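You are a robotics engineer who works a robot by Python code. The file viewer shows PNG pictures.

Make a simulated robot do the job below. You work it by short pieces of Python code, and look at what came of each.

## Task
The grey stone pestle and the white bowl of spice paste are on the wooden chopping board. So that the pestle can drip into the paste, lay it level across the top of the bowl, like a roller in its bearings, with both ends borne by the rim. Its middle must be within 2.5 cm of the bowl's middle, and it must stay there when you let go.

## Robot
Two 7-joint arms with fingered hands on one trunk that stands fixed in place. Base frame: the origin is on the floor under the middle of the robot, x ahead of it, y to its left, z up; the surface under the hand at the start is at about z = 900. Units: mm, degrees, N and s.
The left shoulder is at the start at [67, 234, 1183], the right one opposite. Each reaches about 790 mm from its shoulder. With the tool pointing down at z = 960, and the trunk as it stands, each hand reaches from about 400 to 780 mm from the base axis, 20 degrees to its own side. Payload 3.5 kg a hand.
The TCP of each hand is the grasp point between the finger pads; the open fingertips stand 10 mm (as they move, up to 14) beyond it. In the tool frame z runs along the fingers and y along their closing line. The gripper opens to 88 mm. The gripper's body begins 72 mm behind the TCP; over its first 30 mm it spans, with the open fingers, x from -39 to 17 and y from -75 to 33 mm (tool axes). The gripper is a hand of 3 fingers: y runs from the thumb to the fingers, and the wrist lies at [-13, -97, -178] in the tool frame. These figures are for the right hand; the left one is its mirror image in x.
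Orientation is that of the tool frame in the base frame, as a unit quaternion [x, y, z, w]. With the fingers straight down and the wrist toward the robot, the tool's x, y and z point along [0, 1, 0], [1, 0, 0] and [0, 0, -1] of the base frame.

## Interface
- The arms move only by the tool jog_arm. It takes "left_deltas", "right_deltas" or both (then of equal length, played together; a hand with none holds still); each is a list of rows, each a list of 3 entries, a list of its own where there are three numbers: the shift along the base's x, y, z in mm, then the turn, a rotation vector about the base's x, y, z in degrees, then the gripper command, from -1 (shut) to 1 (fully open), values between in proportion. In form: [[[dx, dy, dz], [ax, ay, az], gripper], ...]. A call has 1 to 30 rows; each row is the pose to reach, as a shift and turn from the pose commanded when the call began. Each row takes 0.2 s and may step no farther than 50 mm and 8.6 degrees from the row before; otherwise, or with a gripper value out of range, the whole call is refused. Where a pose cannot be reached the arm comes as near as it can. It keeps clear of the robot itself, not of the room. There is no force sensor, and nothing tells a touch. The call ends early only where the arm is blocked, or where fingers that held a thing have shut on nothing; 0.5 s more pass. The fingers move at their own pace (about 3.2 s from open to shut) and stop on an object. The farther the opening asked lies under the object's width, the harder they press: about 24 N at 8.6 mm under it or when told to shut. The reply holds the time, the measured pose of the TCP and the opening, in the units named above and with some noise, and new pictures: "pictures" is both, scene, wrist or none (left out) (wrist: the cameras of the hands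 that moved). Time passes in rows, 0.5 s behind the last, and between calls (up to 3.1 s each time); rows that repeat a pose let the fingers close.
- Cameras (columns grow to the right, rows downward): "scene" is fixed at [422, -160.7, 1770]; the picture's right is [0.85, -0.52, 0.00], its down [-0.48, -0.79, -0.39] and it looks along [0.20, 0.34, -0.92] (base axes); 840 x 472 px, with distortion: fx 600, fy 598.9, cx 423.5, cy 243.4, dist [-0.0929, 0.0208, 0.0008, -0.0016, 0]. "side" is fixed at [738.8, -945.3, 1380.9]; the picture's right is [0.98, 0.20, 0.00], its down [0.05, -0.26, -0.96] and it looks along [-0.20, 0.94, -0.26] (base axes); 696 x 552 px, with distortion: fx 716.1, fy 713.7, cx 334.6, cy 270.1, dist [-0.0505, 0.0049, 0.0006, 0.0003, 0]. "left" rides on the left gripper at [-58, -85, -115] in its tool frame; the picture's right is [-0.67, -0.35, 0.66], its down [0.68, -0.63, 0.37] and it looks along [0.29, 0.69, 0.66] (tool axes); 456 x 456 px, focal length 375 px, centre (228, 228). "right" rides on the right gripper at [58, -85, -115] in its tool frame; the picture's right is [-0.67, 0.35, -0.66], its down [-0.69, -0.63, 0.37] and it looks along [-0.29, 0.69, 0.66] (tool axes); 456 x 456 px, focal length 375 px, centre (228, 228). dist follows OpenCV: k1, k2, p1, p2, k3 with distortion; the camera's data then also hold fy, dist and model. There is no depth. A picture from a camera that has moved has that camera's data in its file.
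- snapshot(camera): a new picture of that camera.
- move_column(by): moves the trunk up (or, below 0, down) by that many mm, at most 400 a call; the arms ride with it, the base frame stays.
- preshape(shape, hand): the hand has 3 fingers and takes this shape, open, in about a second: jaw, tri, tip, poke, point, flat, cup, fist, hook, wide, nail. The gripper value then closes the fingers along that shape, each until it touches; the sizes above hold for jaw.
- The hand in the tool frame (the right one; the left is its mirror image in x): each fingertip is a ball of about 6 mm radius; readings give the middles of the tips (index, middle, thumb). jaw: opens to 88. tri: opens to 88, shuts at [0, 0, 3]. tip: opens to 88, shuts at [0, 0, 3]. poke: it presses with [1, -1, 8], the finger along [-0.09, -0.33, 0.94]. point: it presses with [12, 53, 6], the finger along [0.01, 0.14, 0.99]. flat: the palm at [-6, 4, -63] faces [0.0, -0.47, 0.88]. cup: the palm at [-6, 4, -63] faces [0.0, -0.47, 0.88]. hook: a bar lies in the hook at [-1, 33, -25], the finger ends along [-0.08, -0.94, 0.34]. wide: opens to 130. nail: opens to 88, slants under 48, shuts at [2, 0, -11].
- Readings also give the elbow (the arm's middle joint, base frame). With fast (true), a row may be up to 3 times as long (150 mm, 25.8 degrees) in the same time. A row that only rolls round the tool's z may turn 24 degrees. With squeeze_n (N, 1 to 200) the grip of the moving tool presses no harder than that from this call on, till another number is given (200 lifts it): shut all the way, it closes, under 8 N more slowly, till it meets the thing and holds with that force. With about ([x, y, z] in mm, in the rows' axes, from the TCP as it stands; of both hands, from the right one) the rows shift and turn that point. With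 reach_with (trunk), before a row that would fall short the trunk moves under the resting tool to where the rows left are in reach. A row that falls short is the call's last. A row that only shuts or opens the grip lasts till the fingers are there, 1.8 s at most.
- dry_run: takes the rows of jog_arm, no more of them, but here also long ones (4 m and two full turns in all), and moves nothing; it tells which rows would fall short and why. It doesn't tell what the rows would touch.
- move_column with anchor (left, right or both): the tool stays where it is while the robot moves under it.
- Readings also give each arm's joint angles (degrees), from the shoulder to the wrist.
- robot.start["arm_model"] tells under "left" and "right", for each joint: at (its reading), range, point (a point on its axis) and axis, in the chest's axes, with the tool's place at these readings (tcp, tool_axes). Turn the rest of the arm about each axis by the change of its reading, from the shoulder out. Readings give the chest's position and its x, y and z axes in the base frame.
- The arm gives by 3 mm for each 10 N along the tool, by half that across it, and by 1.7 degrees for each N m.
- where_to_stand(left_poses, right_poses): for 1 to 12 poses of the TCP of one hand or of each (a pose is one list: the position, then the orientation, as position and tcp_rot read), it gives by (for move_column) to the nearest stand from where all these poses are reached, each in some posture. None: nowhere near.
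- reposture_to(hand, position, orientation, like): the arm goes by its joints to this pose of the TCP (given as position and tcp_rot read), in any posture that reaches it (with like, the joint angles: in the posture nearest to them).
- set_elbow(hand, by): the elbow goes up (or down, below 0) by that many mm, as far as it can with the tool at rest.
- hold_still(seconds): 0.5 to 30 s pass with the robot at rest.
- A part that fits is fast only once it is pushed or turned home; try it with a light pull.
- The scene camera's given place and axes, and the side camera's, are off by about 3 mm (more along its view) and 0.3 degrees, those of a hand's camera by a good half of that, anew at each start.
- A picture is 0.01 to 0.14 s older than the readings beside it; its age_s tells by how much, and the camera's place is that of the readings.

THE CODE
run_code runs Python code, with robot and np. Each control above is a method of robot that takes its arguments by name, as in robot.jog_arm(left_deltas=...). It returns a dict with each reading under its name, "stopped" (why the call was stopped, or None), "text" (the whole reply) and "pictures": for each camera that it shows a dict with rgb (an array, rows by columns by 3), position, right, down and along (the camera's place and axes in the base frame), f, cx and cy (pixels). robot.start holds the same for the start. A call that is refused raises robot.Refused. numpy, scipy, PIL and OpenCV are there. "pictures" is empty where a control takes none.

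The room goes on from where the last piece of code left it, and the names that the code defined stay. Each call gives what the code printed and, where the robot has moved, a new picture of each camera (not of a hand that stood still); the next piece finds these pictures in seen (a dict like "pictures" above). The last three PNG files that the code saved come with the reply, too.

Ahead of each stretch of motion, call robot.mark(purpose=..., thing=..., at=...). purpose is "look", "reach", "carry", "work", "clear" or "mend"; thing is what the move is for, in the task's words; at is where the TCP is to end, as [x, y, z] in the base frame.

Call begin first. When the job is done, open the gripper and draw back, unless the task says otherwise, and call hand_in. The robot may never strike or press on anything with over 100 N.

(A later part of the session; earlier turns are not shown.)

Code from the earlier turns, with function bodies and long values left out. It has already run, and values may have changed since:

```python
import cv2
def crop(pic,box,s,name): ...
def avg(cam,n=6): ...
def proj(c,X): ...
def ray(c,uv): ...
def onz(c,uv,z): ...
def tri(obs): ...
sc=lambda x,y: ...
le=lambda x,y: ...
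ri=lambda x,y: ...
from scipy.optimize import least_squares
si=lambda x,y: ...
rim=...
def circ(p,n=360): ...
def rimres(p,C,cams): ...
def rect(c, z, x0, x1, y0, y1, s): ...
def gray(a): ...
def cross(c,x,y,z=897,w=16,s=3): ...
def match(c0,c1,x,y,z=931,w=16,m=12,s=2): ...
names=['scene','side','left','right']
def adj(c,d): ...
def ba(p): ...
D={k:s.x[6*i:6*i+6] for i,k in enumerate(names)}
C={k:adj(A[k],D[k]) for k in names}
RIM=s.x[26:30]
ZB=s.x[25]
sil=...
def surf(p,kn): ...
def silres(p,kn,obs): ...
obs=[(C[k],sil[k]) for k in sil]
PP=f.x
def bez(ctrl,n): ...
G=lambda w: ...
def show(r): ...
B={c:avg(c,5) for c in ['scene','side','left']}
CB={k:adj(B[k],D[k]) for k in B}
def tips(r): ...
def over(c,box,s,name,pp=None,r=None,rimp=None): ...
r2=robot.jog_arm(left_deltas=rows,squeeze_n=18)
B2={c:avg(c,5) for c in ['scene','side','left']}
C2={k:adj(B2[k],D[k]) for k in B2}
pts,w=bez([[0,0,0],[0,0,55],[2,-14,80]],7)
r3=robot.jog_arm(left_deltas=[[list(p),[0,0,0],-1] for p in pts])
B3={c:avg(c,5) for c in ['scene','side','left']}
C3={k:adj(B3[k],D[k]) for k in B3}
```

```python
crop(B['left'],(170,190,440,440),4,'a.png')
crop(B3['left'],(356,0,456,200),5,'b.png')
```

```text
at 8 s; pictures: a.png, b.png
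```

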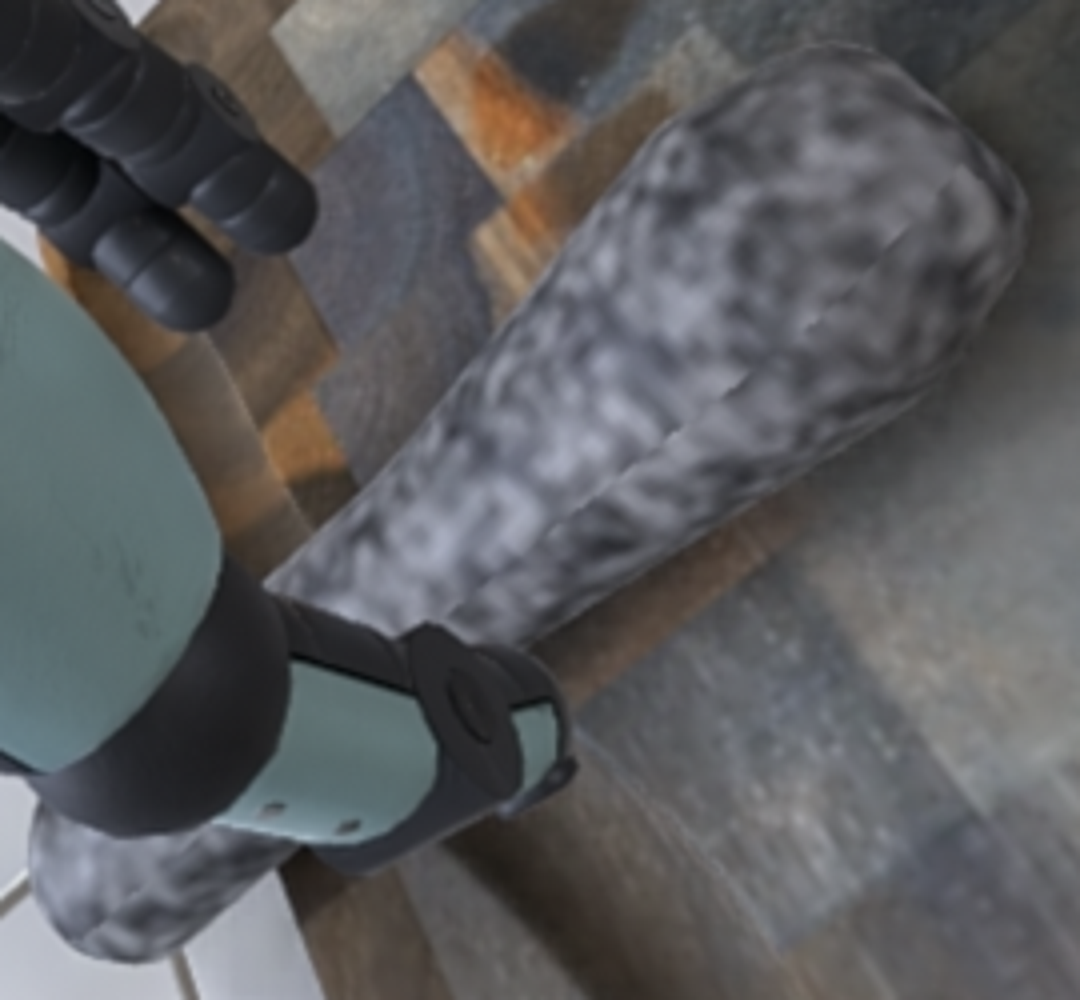

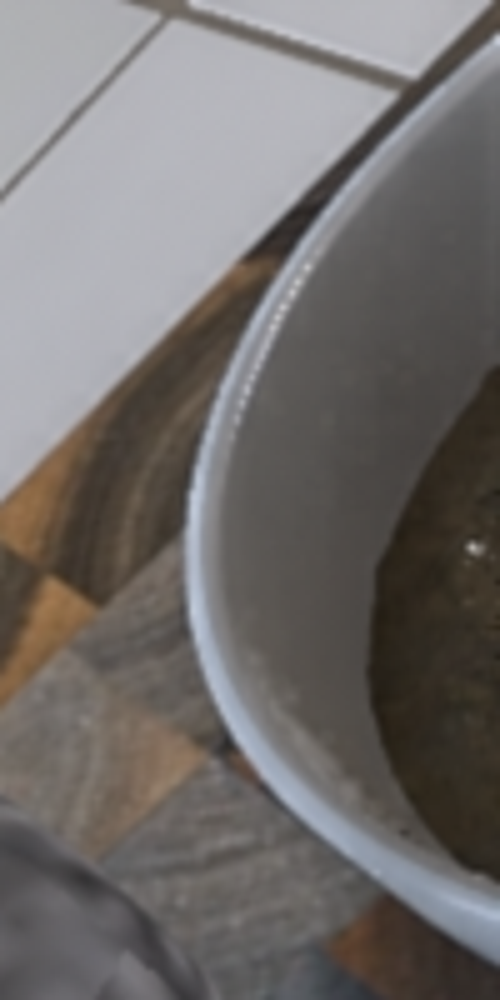

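```python
def localize(c,ref=None,pts=None,verbose=True,thr=0.93):
    ref=ref or C['scene']
    pts=pts or [(x,y) for x in range(490,790,18) for y in range(-200,180,18)]
    for it in range(2):
        X=[];U=[]
        for x,y in pts:
            if 615<x<690 and y>45: continue
            if np.hypot(x-688,y+17)<80 or np.hypot(x-587,y-13)<55 or np.hypot(x-549,y+70)<60 or np.hypot(x-645,y+140)<90: continue
            Q=np.array([[x+a,y+b,ZB] for a in(-14,14) for b in(-14,14)])
            if ((Q-c['position'])@c['along']).min()<30: continue
            uv=proj(c,Q)
            if uv.min()<0 or uv.max()>456: continue
            uv,q,d=match(ref,c,x,y,z=ZB,w=13,m=6)
            T=gray(rect(ref,ZB,x-13,x+13,y-13,y+13,1));gx,gy=np.gradient(cv2.GaussianBlur(T,(0,0),1))
            ev=np.linalg.eigvalsh([[np.mean(gx*gx),np.mean(gx*gy)],[np.mean(gx*gy),np.mean(gy*gy)]])
            if q>thr and ev[0]>2: X.append([x,y,ZB]);U.append(uv)
        X=np.array(X);U=np.array(U)
        s=least_squares(lambda d:np.r_[(proj(adj(c,d),X)-U).ravel()/0.7,d[:3]/2,d[3:]/0.25],np.zeros(6),loss='soft_l1')
        c=adj(c,s.x)
        if verbose: print(len(X),s.x.round(2),np.std(s.fun).round(2))
    return c
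LB=localize(CB['left']);L3=localize(C3['left'])
silB=[(170+x/4,190+y/4) for x,y in [(272,575),(315,533),(360,490),(425,420),(490,342),(550,266),(610,188),(665,126),(740,80),(820,45),(880,54),(940,104),(1005,170),(1027,215),(1015,268),(965,350),(920,400),(810,470),(700,540),(600,602),(540,640),(272,868),(190,940),(140,963),(85,953),(42,905),(28,855),(40,808)]]
sil3={'left':[(100+x/3,130+y/3) for x,y in [(345,487),(392,422),(445,345),(490,285),(545,205),(590,153),(660,108),(725,81),(770,90),(830,135),(880,182),(903,230),(888,290),(850,352),(810,400),(715,465),(640,517),(560,572),(330,770),(260,842),(190,908),(145,925),(100,913),(62,875),(53,820),(75,765),(132,705)]],
'side':[(385+x/14,270+y/14) for x,y in [(505,224),(440,246),(405,295),(378,390),(570,245),(622,320),(245,600),(265,700),(320,770),(410,797),(500,777),(570,715),(602,620),(275,505)]],
'scene':[(430+x/14,195+y/14) for x,y in [(325,425),(400,570),(470,700),(545,790),(640,855),(720,865),(800,828),(870,760),(888,680),(860,570),(805,480),(700,372)]]}
kn=[0,2,6,11,17,24,31,40,52,70,95,120,-8,-3,-0.01]
r0=np.array([4,9,14,16.5,18,19,18.8,17.6,16,14,13.5,13.5,13.3,11,5])
obs0=obs+[(LB,silB)];obs3=[(L3,sil3['left']),(C3['side'],sil3['side']),(C3['scene'],sil3['scene'])]
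def mk(q,L,rad):
    u=np.array([q[3],1,q[4]]);u/=np.linalg.norm(u);return np.r_[q[:3],q[:3]+u*L,rad]
def fn(p): return np.r_[silres(mk(p[:5],p[10],p[11:]),kn,obs0),silres(mk(p[5:10],p[10],p[11:]),kn,obs3),(p[11:]-r0)*0.3]
f=least_squares(fn,np.r_[647.4,66.7,953.2,0.01,-0.054,648,52,1033,0.01,-0.054,151.7,r0],method='lm')
print(f.x.round(3),np.std(f.fun))
LEN=f.x[10];RAD=f.x[11:];Q0=f.x[:5];Q3=f.x[5:10]
PP3=mk(Q3,LEN,RAD)
over(L3,(100,0,456,456),3,'a.png',PP3,None,RIM)
a,u,L,S_,rad,e1,e2=surf(PP3,kn)
print('mid',a+u*L/2,'rim',RIM)
print([(s_,round(float(np.interp(s_,S_,rad)),2)) for s_ in range(10,146,4)])
```

```text
24 [ 0.   -0.62 -1.2  -0.14 -0.08 -0.13] 0.81
24 [-0.2   0.36 -0.29 -0.05 -0.08 -0.07] 0.85
3 [-0.6  -1.81  0.07 -0.07  0.02 -0.14] 0.92
4 [-0.57  0.18  0.56  0.03 -0.02 -0.04] 0.73
[ 6.480590e+02  6.757700e+01  9.519880e+02  3.000000e-03 -4.500000e-02
  6.493440e+02  5.387900e+01  1.032523e+03 -2.900000e-02 -1.600000e-02
  1.507830e+02  6.858000e+00  1.266500e+01  1.533300e+01  1.744800e+01
  1.895800e+01  1.990200e+01  1.900800e+01  1.772900e+01  1.630000e+01
  1.392200e+01  1.314100e+01  1.369000e+01  1.344100e+01  1.095700e+01
  6.099000e+00] 0.5687272967037847
mid [ 647.18788636  129.22969966 1031.29511455] rim [667.47468748 -24.37748072 988.10766111  57.5318475 ]
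[(10, 17.09), (14, 18.28), (18, 19.14), (22, 19.76), (26, 19.73), (30, 19.17), (34, 18.58), (38, 18.01), (42, 17.48), (46, 17.01), (50, 16.54), (54, 16.02), (58, 15.42), (62, 14.8), (66, 14.28), (70, 13.92), (74, 13.72), (78, 13.54), (82, 13.39), (86, 13.26), (90, 13.18), (94, 13.15), (98, 13.17), (102, 13.25), (106, 13.37), (110, 13.5), (114, 13.61), (118, 13.67), (122, 13.69), (126, 13.68), (130, 13.65), (134, 13.61), (138, 13.55), (142, 13.46)]
at 8 s; pictures: a.png
```

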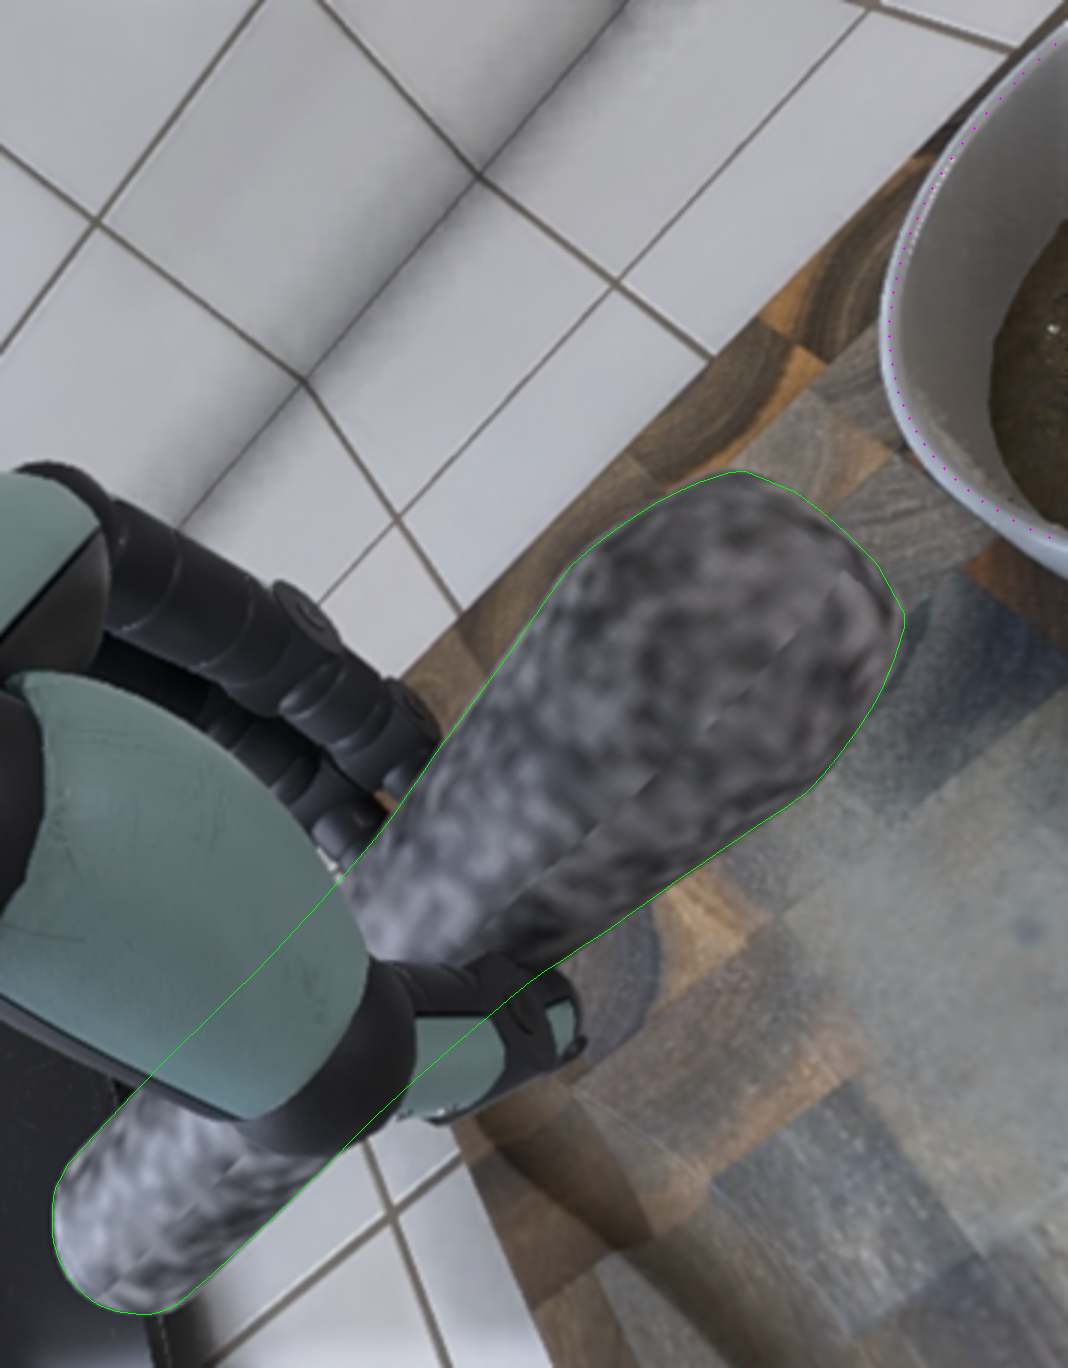

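```python
for (c,uv),n in zip(obs3,['left','side','scene']): print(n,silres(PP3,kn,[(c,uv)]).round(1))
for (c,uv),n in zip(obs0,list(sil)+['B']): print(n,silres(mk(Q0,LEN,RAD),kn,[(c,uv)]).round(1))
def fitpose(obs,q0,wts=None):
    wts=wts or [1]*len(obs)
    f=least_squares(lambda q:np.concatenate([w*silres(mk(q,LEN,RAD),kn,[o]) for o,w in zip(obs,wts)]),q0,method='lm');return f.x
print(fitpose(obs3[1:],Q3).round(3));print(fitpose(obs3[:1],Q3).round(3));print(fitpose(obs3,Q3,[1,4,3]).round(3))
over(C3['side'],(385,270,455,340),14,'b.png',PP3,r3)
```

```text
left [-0.8  0.8  1.   0.8  1.1  1.4  0.6  0.6  0.4 -1.  -0.3 -0.3  0.7  0.4
  0.4  0.3  0.1  0.3 -0.4  0.5  1.   0.3 -0.3 -0.1 -0.3  0.2 -0.1]
side [ 0.3 -1.2 -1.1 -0.8 -0.4  0.5  0.2 -0.   1.6  1.9 -1.2 -1.4 -1.2  0.7]
scene [-0.2  0.1  0.  -0.  -0.  -0.3 -0.3 -0.4 -1.  -0.8 -0.8 -0.5]
left [-0.2 -0.2  0.2  0.  -0.8 -0.5 -0.2  0.2 -0.4  0.3 -0.2  0.3  0.6 -0.2
 -0.  -0.1 -0.9 -0.9 -0.7 -0.4  0.3  0.7  0.3  0.4 -0.2 -0.1 -0.2  0. ]
scene [ 0.5  0.4  0.   0.4 -0.   0.5  0.2  0.2 -0.2 -0.7 -0.5 -0.9 -1.1 -0.7
  0.6  0.2 -0.  -0.4 -0.4 -0.7 -0.6 -0.3 -0.1 -0.2 -0.1]
right [ 0.4  0.2  0.6  0.9  0.3 -0.6  0.7  0.1 -0.8 -1.  -0.7 -0.2]
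side [ 0.6 -0.5 -0.1  0.4 -0.8  0. ]
B [ 0.2  0.3 -0.1 -0.  -0.9 -0.6 -0.5 -0.4 -0.8  0.2  0.9 -0.2 -0.4 -0.5
  0.  -0.1 -0.3 -0.1  0.   0.5 -0.4 -0.3  0.4 -0.   0.3  0.1  0.1 -1. ]
[ 6.480090e+02  5.438100e+01  1.031882e+03 -7.000000e-03 -1.700000e-02]
[ 6.480440e+02  5.410500e+01  1.034599e+03 -1.900000e-02 -3.400000e-02]
[ 6.485290e+02  5.398300e+01  1.032109e+03 -1.500000e-02 -1.600000e-02]
at 8 s; pictures: b.png
```

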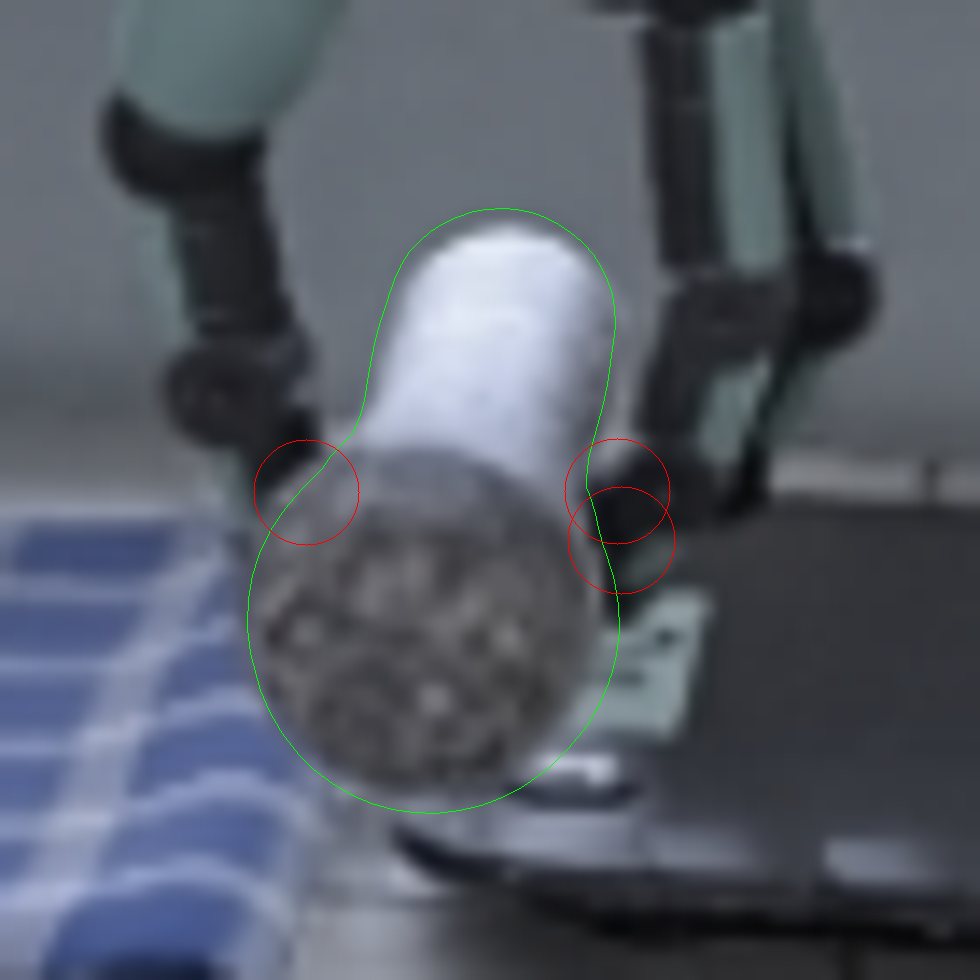

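```python
def silres(p,kn,obs):
    a,u,L,S_,r,e1,e2=surf(p,kn);out=[]
    poly=np.r_[np.c_[S_,r],[[L,-50],[0,-50]]].astype(np.float64)
    p0=poly;p1=np.roll(poly,-1,0);dd=p1-p0
    for c,uvs in obs:
        d=ray(c,uvs);o=c['position']-a
        t0=d@(a+u*L/2-c['position'])
        for span,n in[(90,46),(5,21)]:
            T=t0[:,None]+np.linspace(-span,span,n)[None]
            Q=o+T[...,None]*d[:,None];s_=Q@u;rho=np.linalg.norm(Q-s_[...,None]*u,axis=-1)
            q=np.stack([s_,rho],-1)[:,:,None]-p0
            t=np.clip((q*dd).sum(-1)/(dd*dd).sum(-1).clip(1e-9),0,1)
            dist=np.linalg.norm(q-t[...,None]*dd,axis=-1).min(-1)
            ins=(s_>0)&(s_<L)&(rho<np.interp(s_,S_,r))
            sd=np.where(ins,-dist,dist);t0=T[np.arange(len(T)),sd.argmin(1)]
        out+=list(sd.min(1)/(t0/c['f']))
    return np.array(out)
def fn(p):
    dB=p[-12:-6];d3=p[-6:];rad=p[11:-12]
    P0=mk(p[:5],p[10],rad);P3=mk(p[5:10],p[10],rad)
    return np.r_[silres(P0,kn,obs)/0.4,silres(P0,kn,[(adj(LB,dB),silB)])/0.6,silres(P3,kn,[(adj(L3,d3),sil3['left'])])/0.7,silres(P3,kn,obs3[1:])/0.35,(rad-r0)*0.5,dB[:3]/0.7,dB[3:]/0.15,d3[:3]/1,d3[3:]/0.15]
f=least_squares(fn,np.r_[Q0,Q3,LEN,RAD,np.full(12,0.01)],method='lm',max_nfev=500)
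np.set_printoptions(suppress=True)
print(f.x.round(3),np.std(f.fun))
LEN=f.x[10];RAD=f.x[11:-12];Q0=f.x[:5];Q3=f.x[5:10];PP3=mk(Q3,LEN,RAD)
a,u,L,S_,rad,e1,e2=surf(PP3,kn);print('mid',a+u*L/2)
print([(s_,round(float(np.interp(s_,S_,rad)),2)) for s_ in range(10,146,4)])
over(C3['side'],(385,270,455,340),14,'b.png',PP3,r3)
```

```text
[ 647.221   67.483  953.613    0.013   -0.063  647.83    54.008 1034.67
   -0.008   -0.049  150.869    7.24    12.391   15.129   17.257   18.731
   19.438   18.63    17.385   15.966   13.738   13.265   13.67    13.592
   11.495    7.04     0.135   -0.171   -0.122    0.011   -0.012   -0.049
    0.97    -0.272   -1.528    0.006    0.008    0.021] 0.7653142391173277
mid [ 647.20756297  129.34955363 1030.98732062]
[(10, 16.9), (14, 18.09), (18, 18.88), (22, 19.34), (26, 19.29), (30, 18.77), (34, 18.23), (38, 17.66), (42, 17.14), (46, 16.66), (50, 16.2), (54, 15.7), (58, 15.11), (62, 14.52), (66, 14.03), (70, 13.74), (74, 13.61), (78, 13.5), (82, 13.41), (86, 13.33), (90, 13.29), (94, 13.27), (98, 13.28), (102, 13.34), (106, 13.43), (110, 13.53), (114, 13.61), (118, 13.66), (122, 13.67), (126, 13.67), (130, 13.66), (134, 13.65), (138, 13.63), (142, 13.6)]
at 8 s; pictures: b.png
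```

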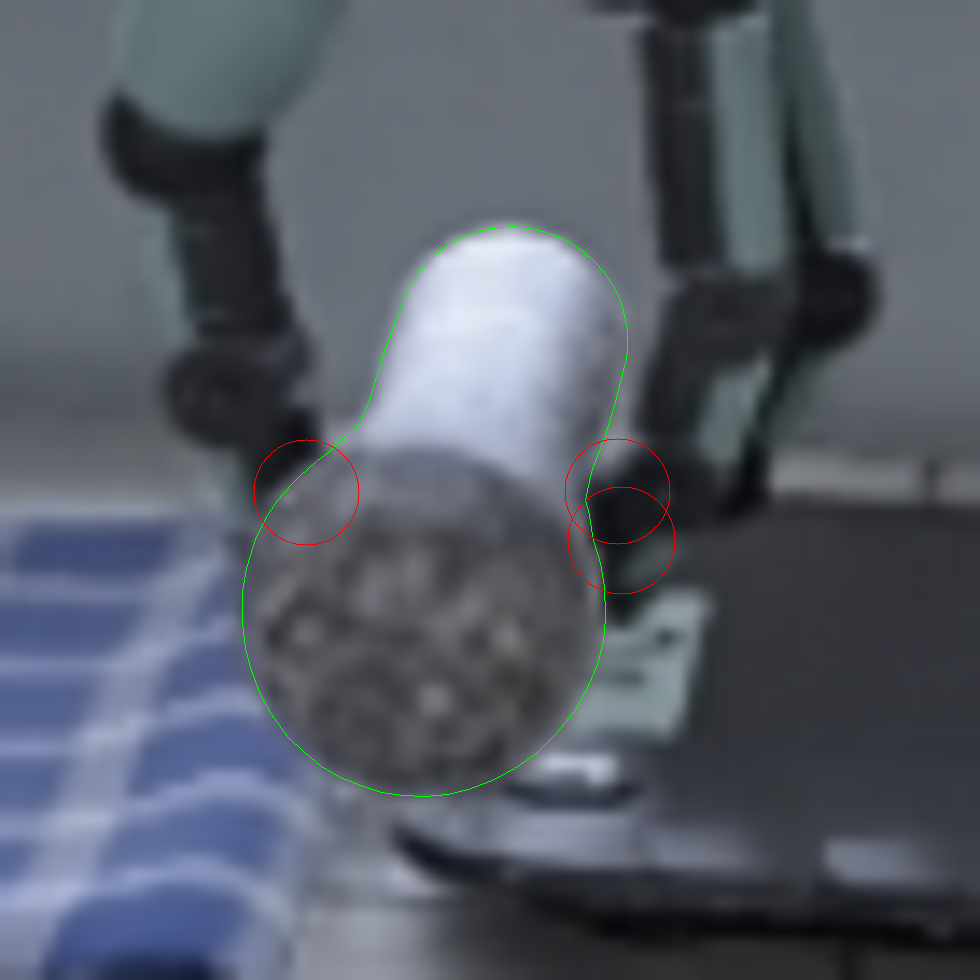

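```python
robot.mark(purpose='carry',thing='grey stone pestle',at=[669,-34,1007])
pts,w=bez([[0,0,0],[8,-60,14],[20.3,-154.5,22],[20.3,-154.5,-18]],11)
r4=robot.jog_arm(left_deltas=[[list(p),[0,0,0],-1] for p in pts]);show(r4)
B4={c:avg(c,5) for c in ['scene','side','left','right']}
C4={k:adj(B4[k],D[k]) for k in B4}
Q4=Q3+[20.3,-154.5,-18,0,0];PP4=mk(Q4,LEN,RAD)
over(C4['left'],(100,110,440,456),3,'a.png',PP4,None,RIM)
over(C4['side'],(370,305,475,410),10,'b.png',PP4,None,RIM)
over(C4['scene'],(470,240,590,360),9,'c.png',PP4,None,RIM)
```

```text
stopped None
t 11.6
left_position [668.9, -31.9, 1015.6]
left_tcp_rot [0.707, 0.707, -0.001, 0.0]
left_gripper_width 18.6
left_fingertips [[-4.6, 16.7, 4.3], [9.0, 15.2, 3.0], [0.4, -19.1, 3.3]]
left_joint angles [94.0, 13.5, -60.0, 46.7, 74.4, -87.0, 78.4]
left_elbow [364.5, 180.6, 1169.9]
right_position [395.3, -94.4, 1218.5]
chest position [9.1, -1.6, 1169.4]
at 12 s; pictures: scene, left, side, a.png, b.png, c.png
```

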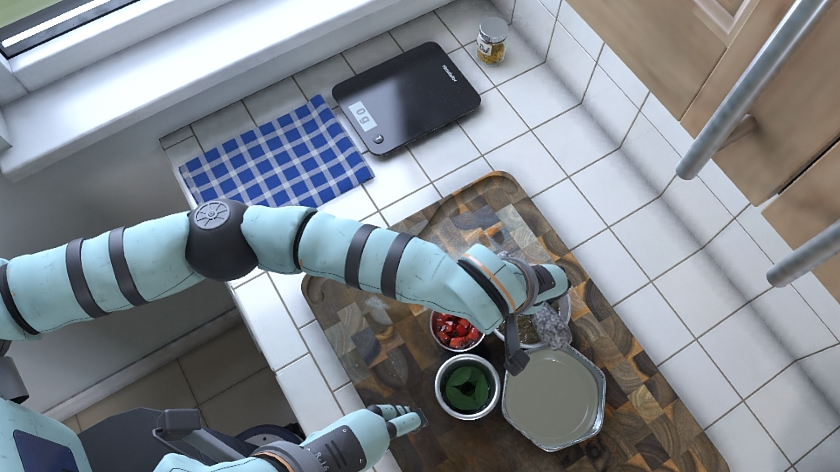

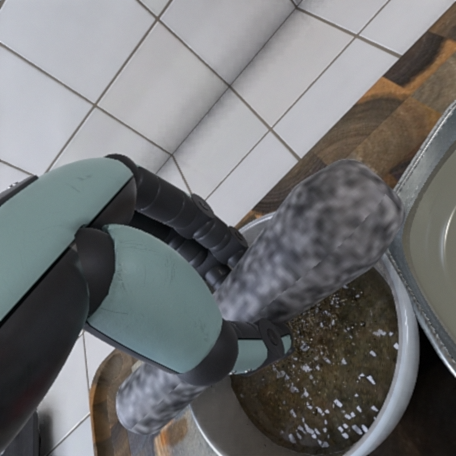

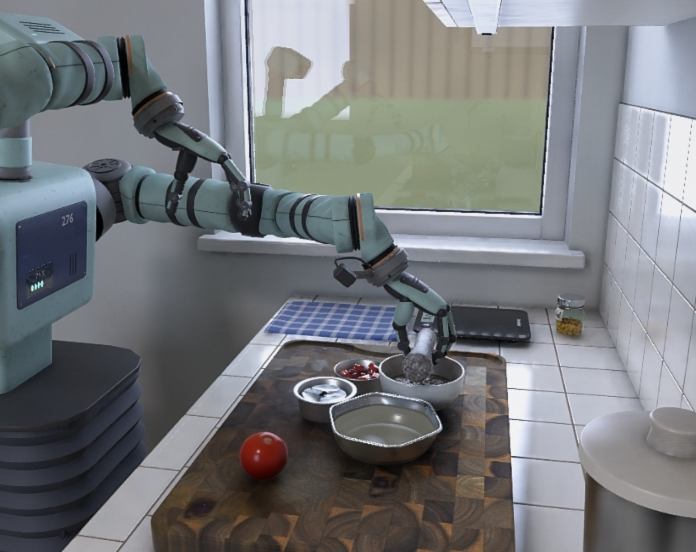

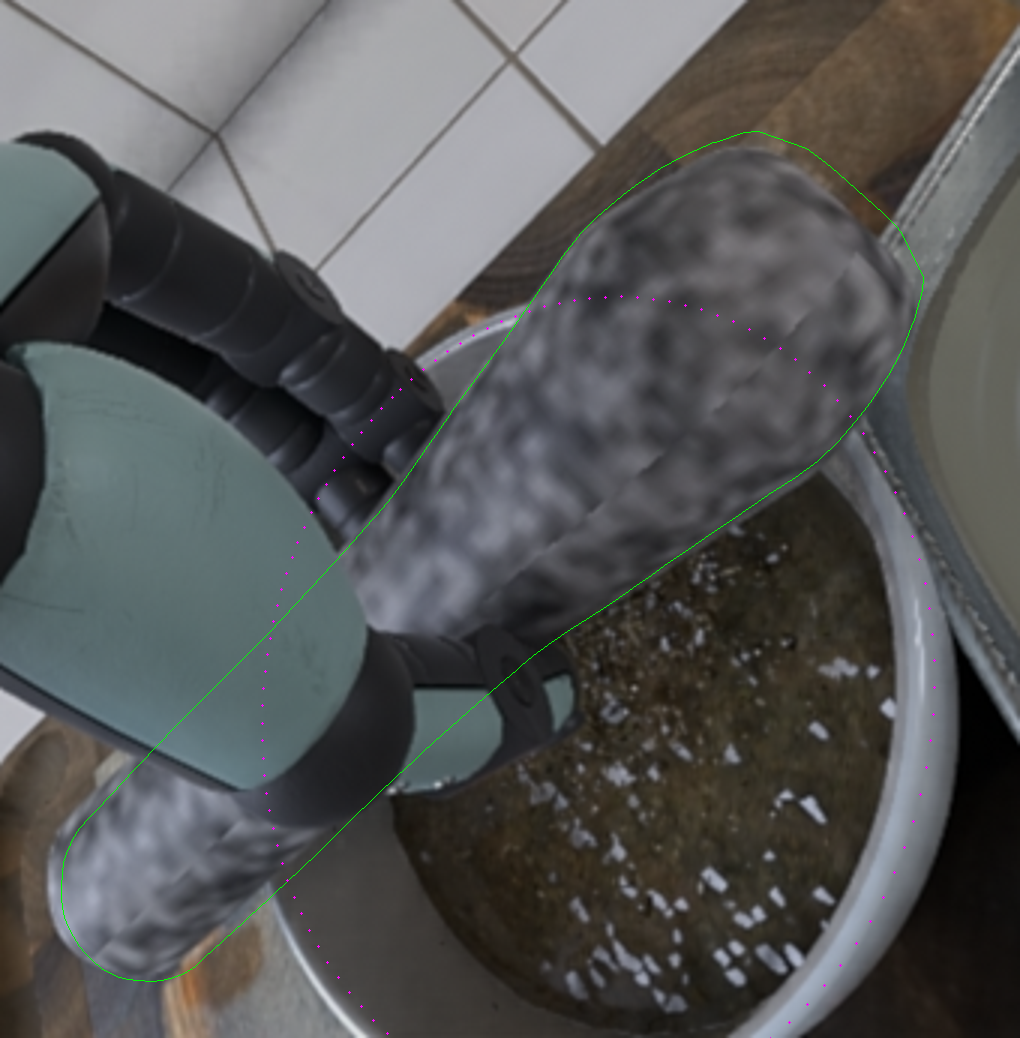

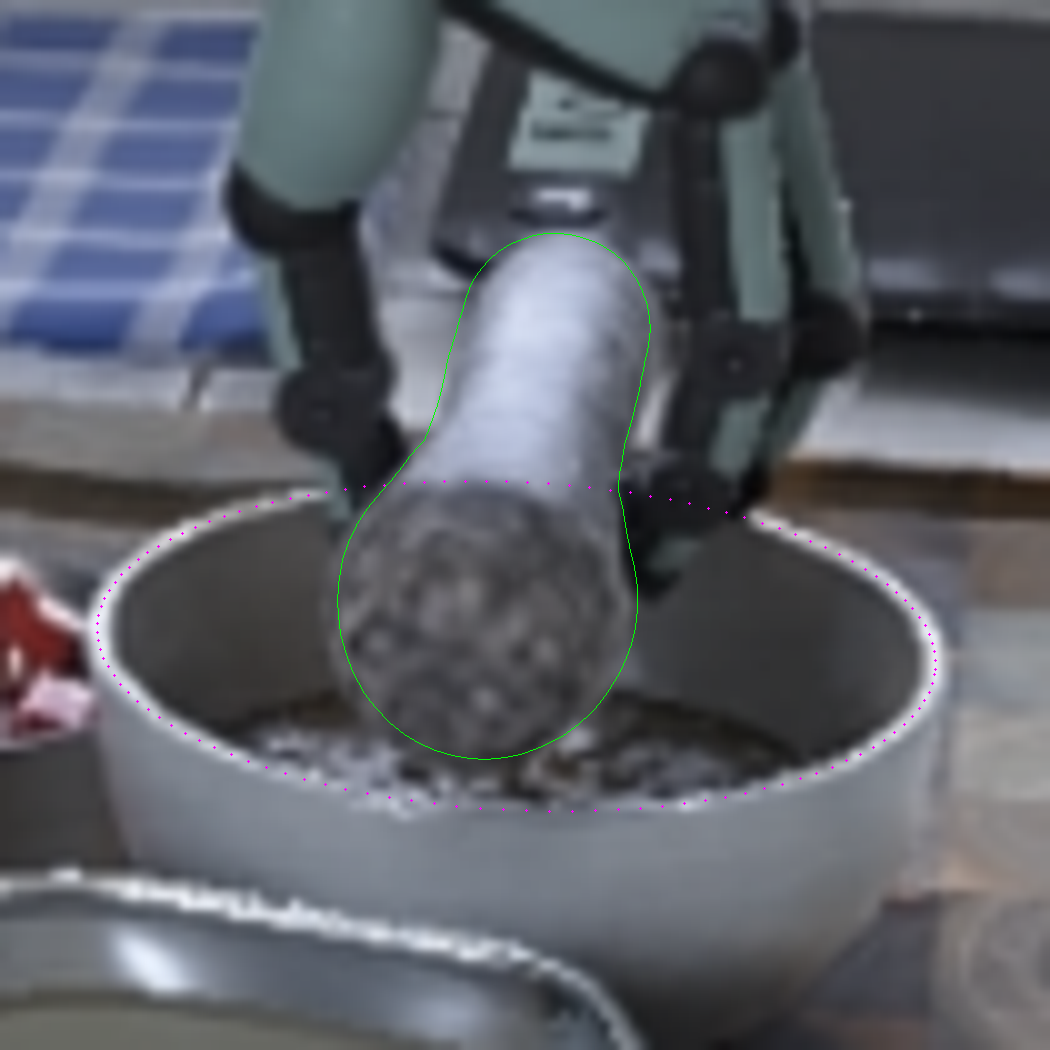

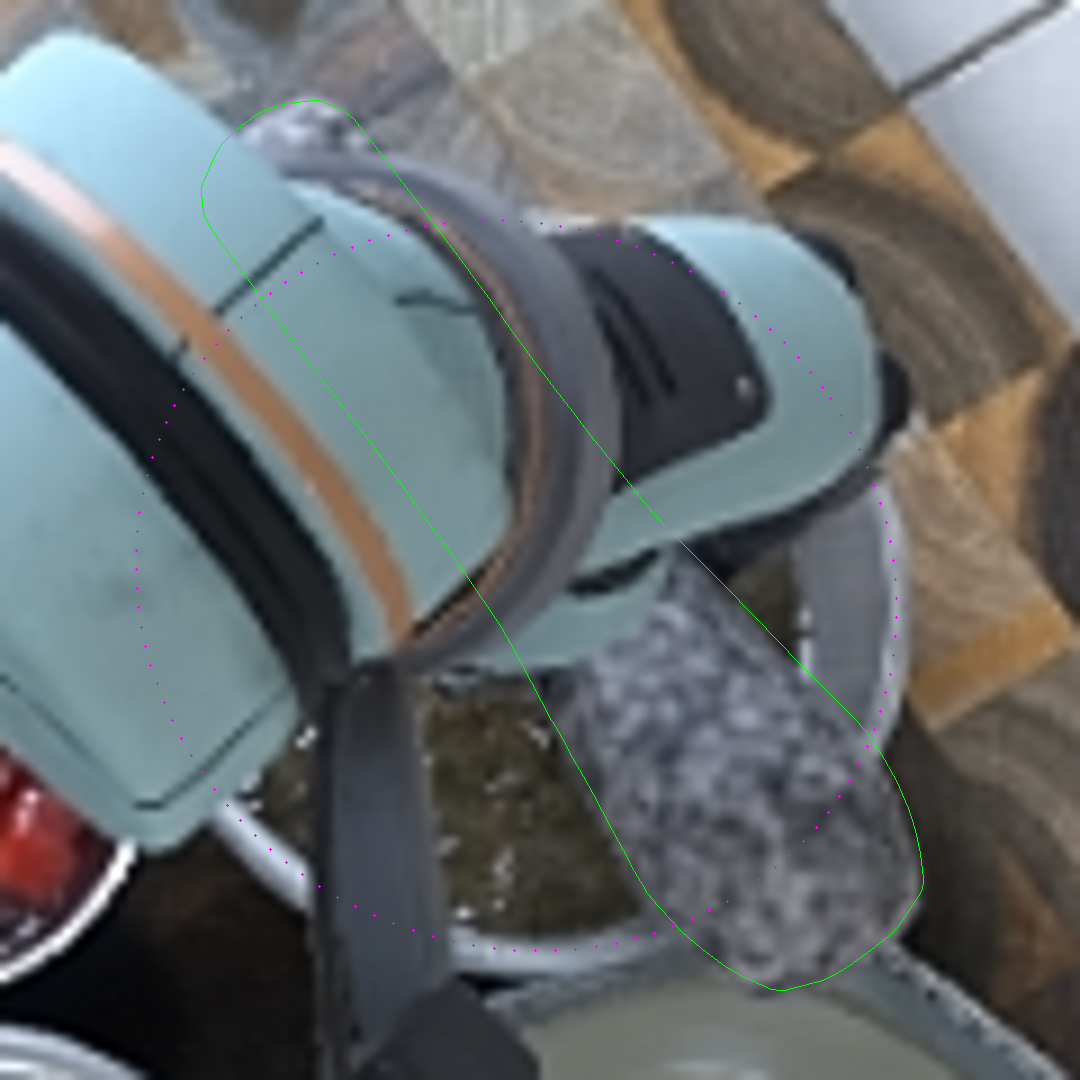

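```python
crop(B4['left'],(100,110,440,456),3,'a.png')
crop(B4['side'],(385,315,460,395),13,'b.png')
over(C4['right'],(60,60,220,220),6,'c.png',PP4,None,RIM)
```

```text
at 12 s; pictures: a.png, b.png, c.png
```

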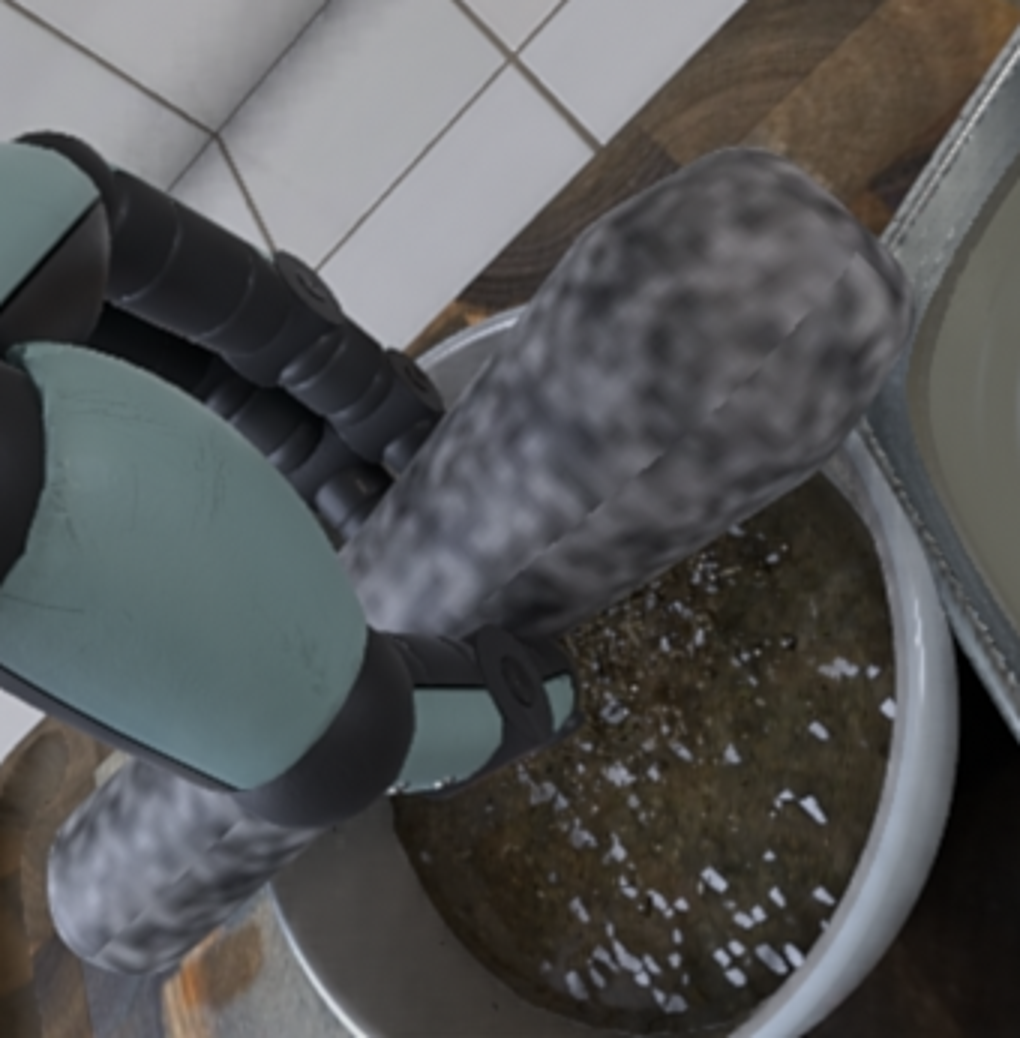

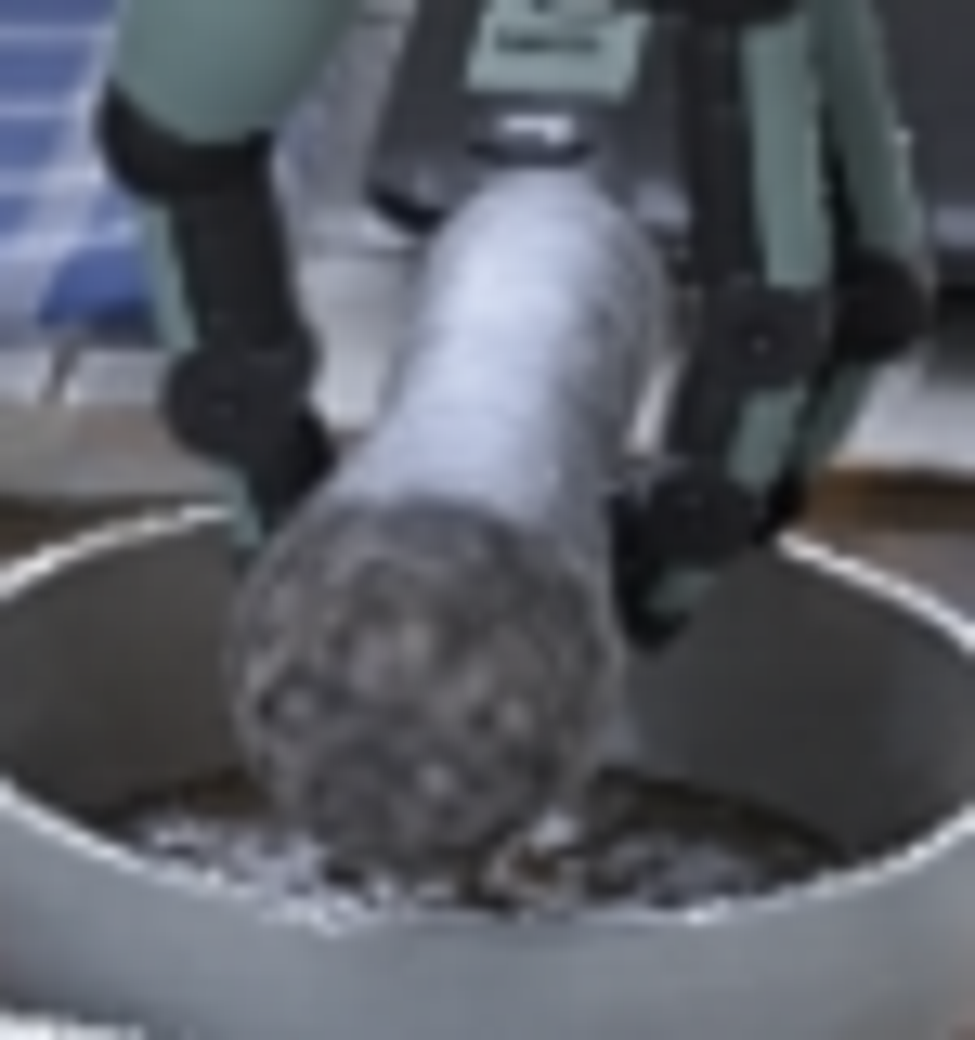

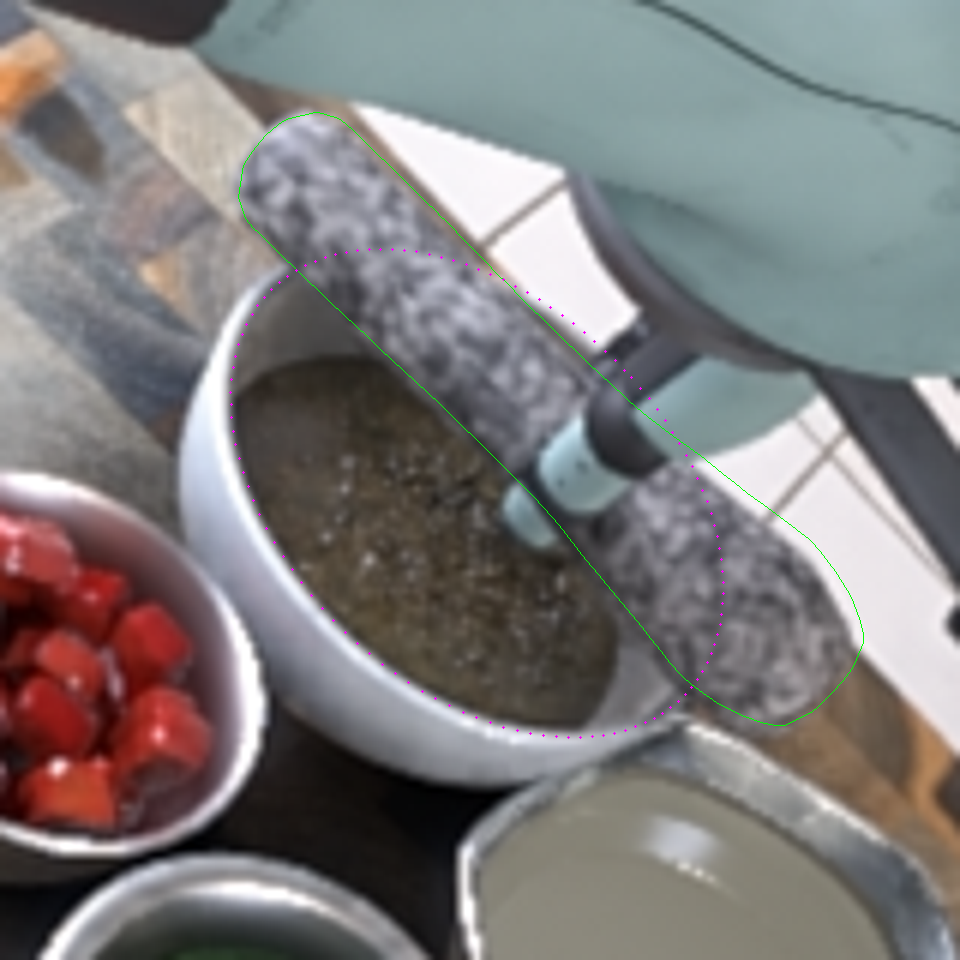

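```python
R4=localize(C4['right'],ref=C['right'])
l4=lambda L_:[(100+x/3,110+y/3) for x,y in L_]
sil4={'left':l4([(340,552),(392,484),(445,412),(523,310),(580,235),(660,180),(740,147),(785,158),(835,197),(880,238),(908,295),(900,348),(860,420),(820,470),(730,530),(650,582),(565,632),(330,827),(268,882),(180,965),(140,976),(95,963),(58,930),(48,880),(68,820),(130,760)]),
'side':[(385+x/13,315+y/13) for x,y in [(540,168),(465,205),(425,270),(392,400),(620,205),(665,300),(226,660),(245,580),(260,785),(420,872),(622,660),(300,505)]],
'scene':[(470+x/9,240+y/9) for x,y in [(245,128),(300,98),(350,110),(380,150),(550,715),(595,800),(668,922),(765,985),(830,978),(895,932),(920,875),(872,738),(800,668)]],
'right':[(60+x/6,60+y/6) for x,y in [(240,180),(262,135),(310,108),(345,120),(248,228),(290,268),(380,356),(500,472),(480,248),(695,457),(765,520),(812,560),(855,630),(835,690),(780,725),(690,692),(620,612)]]}
rim4=l4([(420,367),(470,336),(515,317),(850,440),(890,505),(918,600),(924,690),(915,780),(890,862),(850,935),(800,995),(760,1030),(275,895),(305,962),(355,1028)])
def rimr(c,uvs,rp):
    X=onz(c,uvs,rp[2]);v=X[:,:2]-rp[:2];v=v/np.linalg.norm(v,axis=1,keepdims=True)
    X0=np.c_[rp[:2]+v*rp[3],X[:,2]];U=proj(c,X0);T=proj(c,X0+np.c_[-v[:,1],v[:,0],0*v[:,0]])-U;T/=np.linalg.norm(T,axis=1,keepdims=True)
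    E=np.array(uvs)-U;return T[:,0]*E[:,1]-T[:,1]*E[:,0]
def fn(p):
    Pp=mk(p[:5],LEN,RAD);d=p[5:11];rp=p[11:15];Lc=adj(C4['left'],d)
    return np.r_[silres(Pp,kn,[(Lc,sil4['left'])])/0.8,silres(Pp,kn,[(C4['side'],sil4['side']),(C4['scene'],sil4['scene']),(R4,sil4['right'])])/0.45,rimr(Lc,rim4,rp)/1.3,np.concatenate([rimr(C[k],rim[k],rp) for k in names])/0.5,d[:3]/2,d[3:]/0.2]
f=least_squares(fn,np.r_[Q4,np.full(6,0.01),RIM],method='lm');print(f.x.round(3),np.std(f.fun))
Q4=f.x[:5];RIM4=f.x[11:15];L4=adj(C4['left'],f.x[5:11])
def report(Q,rp):
    a,u,L,S_,rad,e1,e2=surf(mk(Q,LEN,RAD),kn);print('mid-rim',(a+u*L/2-rp[:3]).round(1),'tilt',np.degrees(np.arcsin(u[2])).round(1))
    sc_=((rp[:2]-a[:2])@u[:2])/(u[:2]@u[:2])
    for s_ in[sc_-rp[3],sc_+rp[3]]:
        X=a+u*s_;print('s',round(s_,1),'axis',X.round(1),'gap',round(X[2]-np.interp(s_,S_,rad)-rp[2],1))
report(Q4,RIM4)
over(L4,(100,110,440,456),3,'a.png',mk(Q4,LEN,RAD),None,RIM4)
over(R4,(60,60,220,220),6,'c.png',mk(Q4,LEN,RAD),None,RIM4)
```

```text
22 [ 1.59 -0.63 -0.14  0.01 -0.09 -0.05] 0.87
21 [-0.01 -0.2  -0.14  0.03 -0.01 -0.01] 0.77
[ 667.028 -100.752 1016.419    0.013   -0.046    0.382   -2.01    -0.304
   -0.099    0.073    0.034  667.595  -24.504  988.092   57.573] 1.2285688498728857
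mid-rim [ 0.4 -0.9 24.8] tilt -2.6
s 18.8 axis [ 667.3  -82.  1015.6] gap 8.5
s 133.9 axis [ 668.8   33.  1010.2] gap 8.5
at 12 s; pictures: a.png, c.png
```

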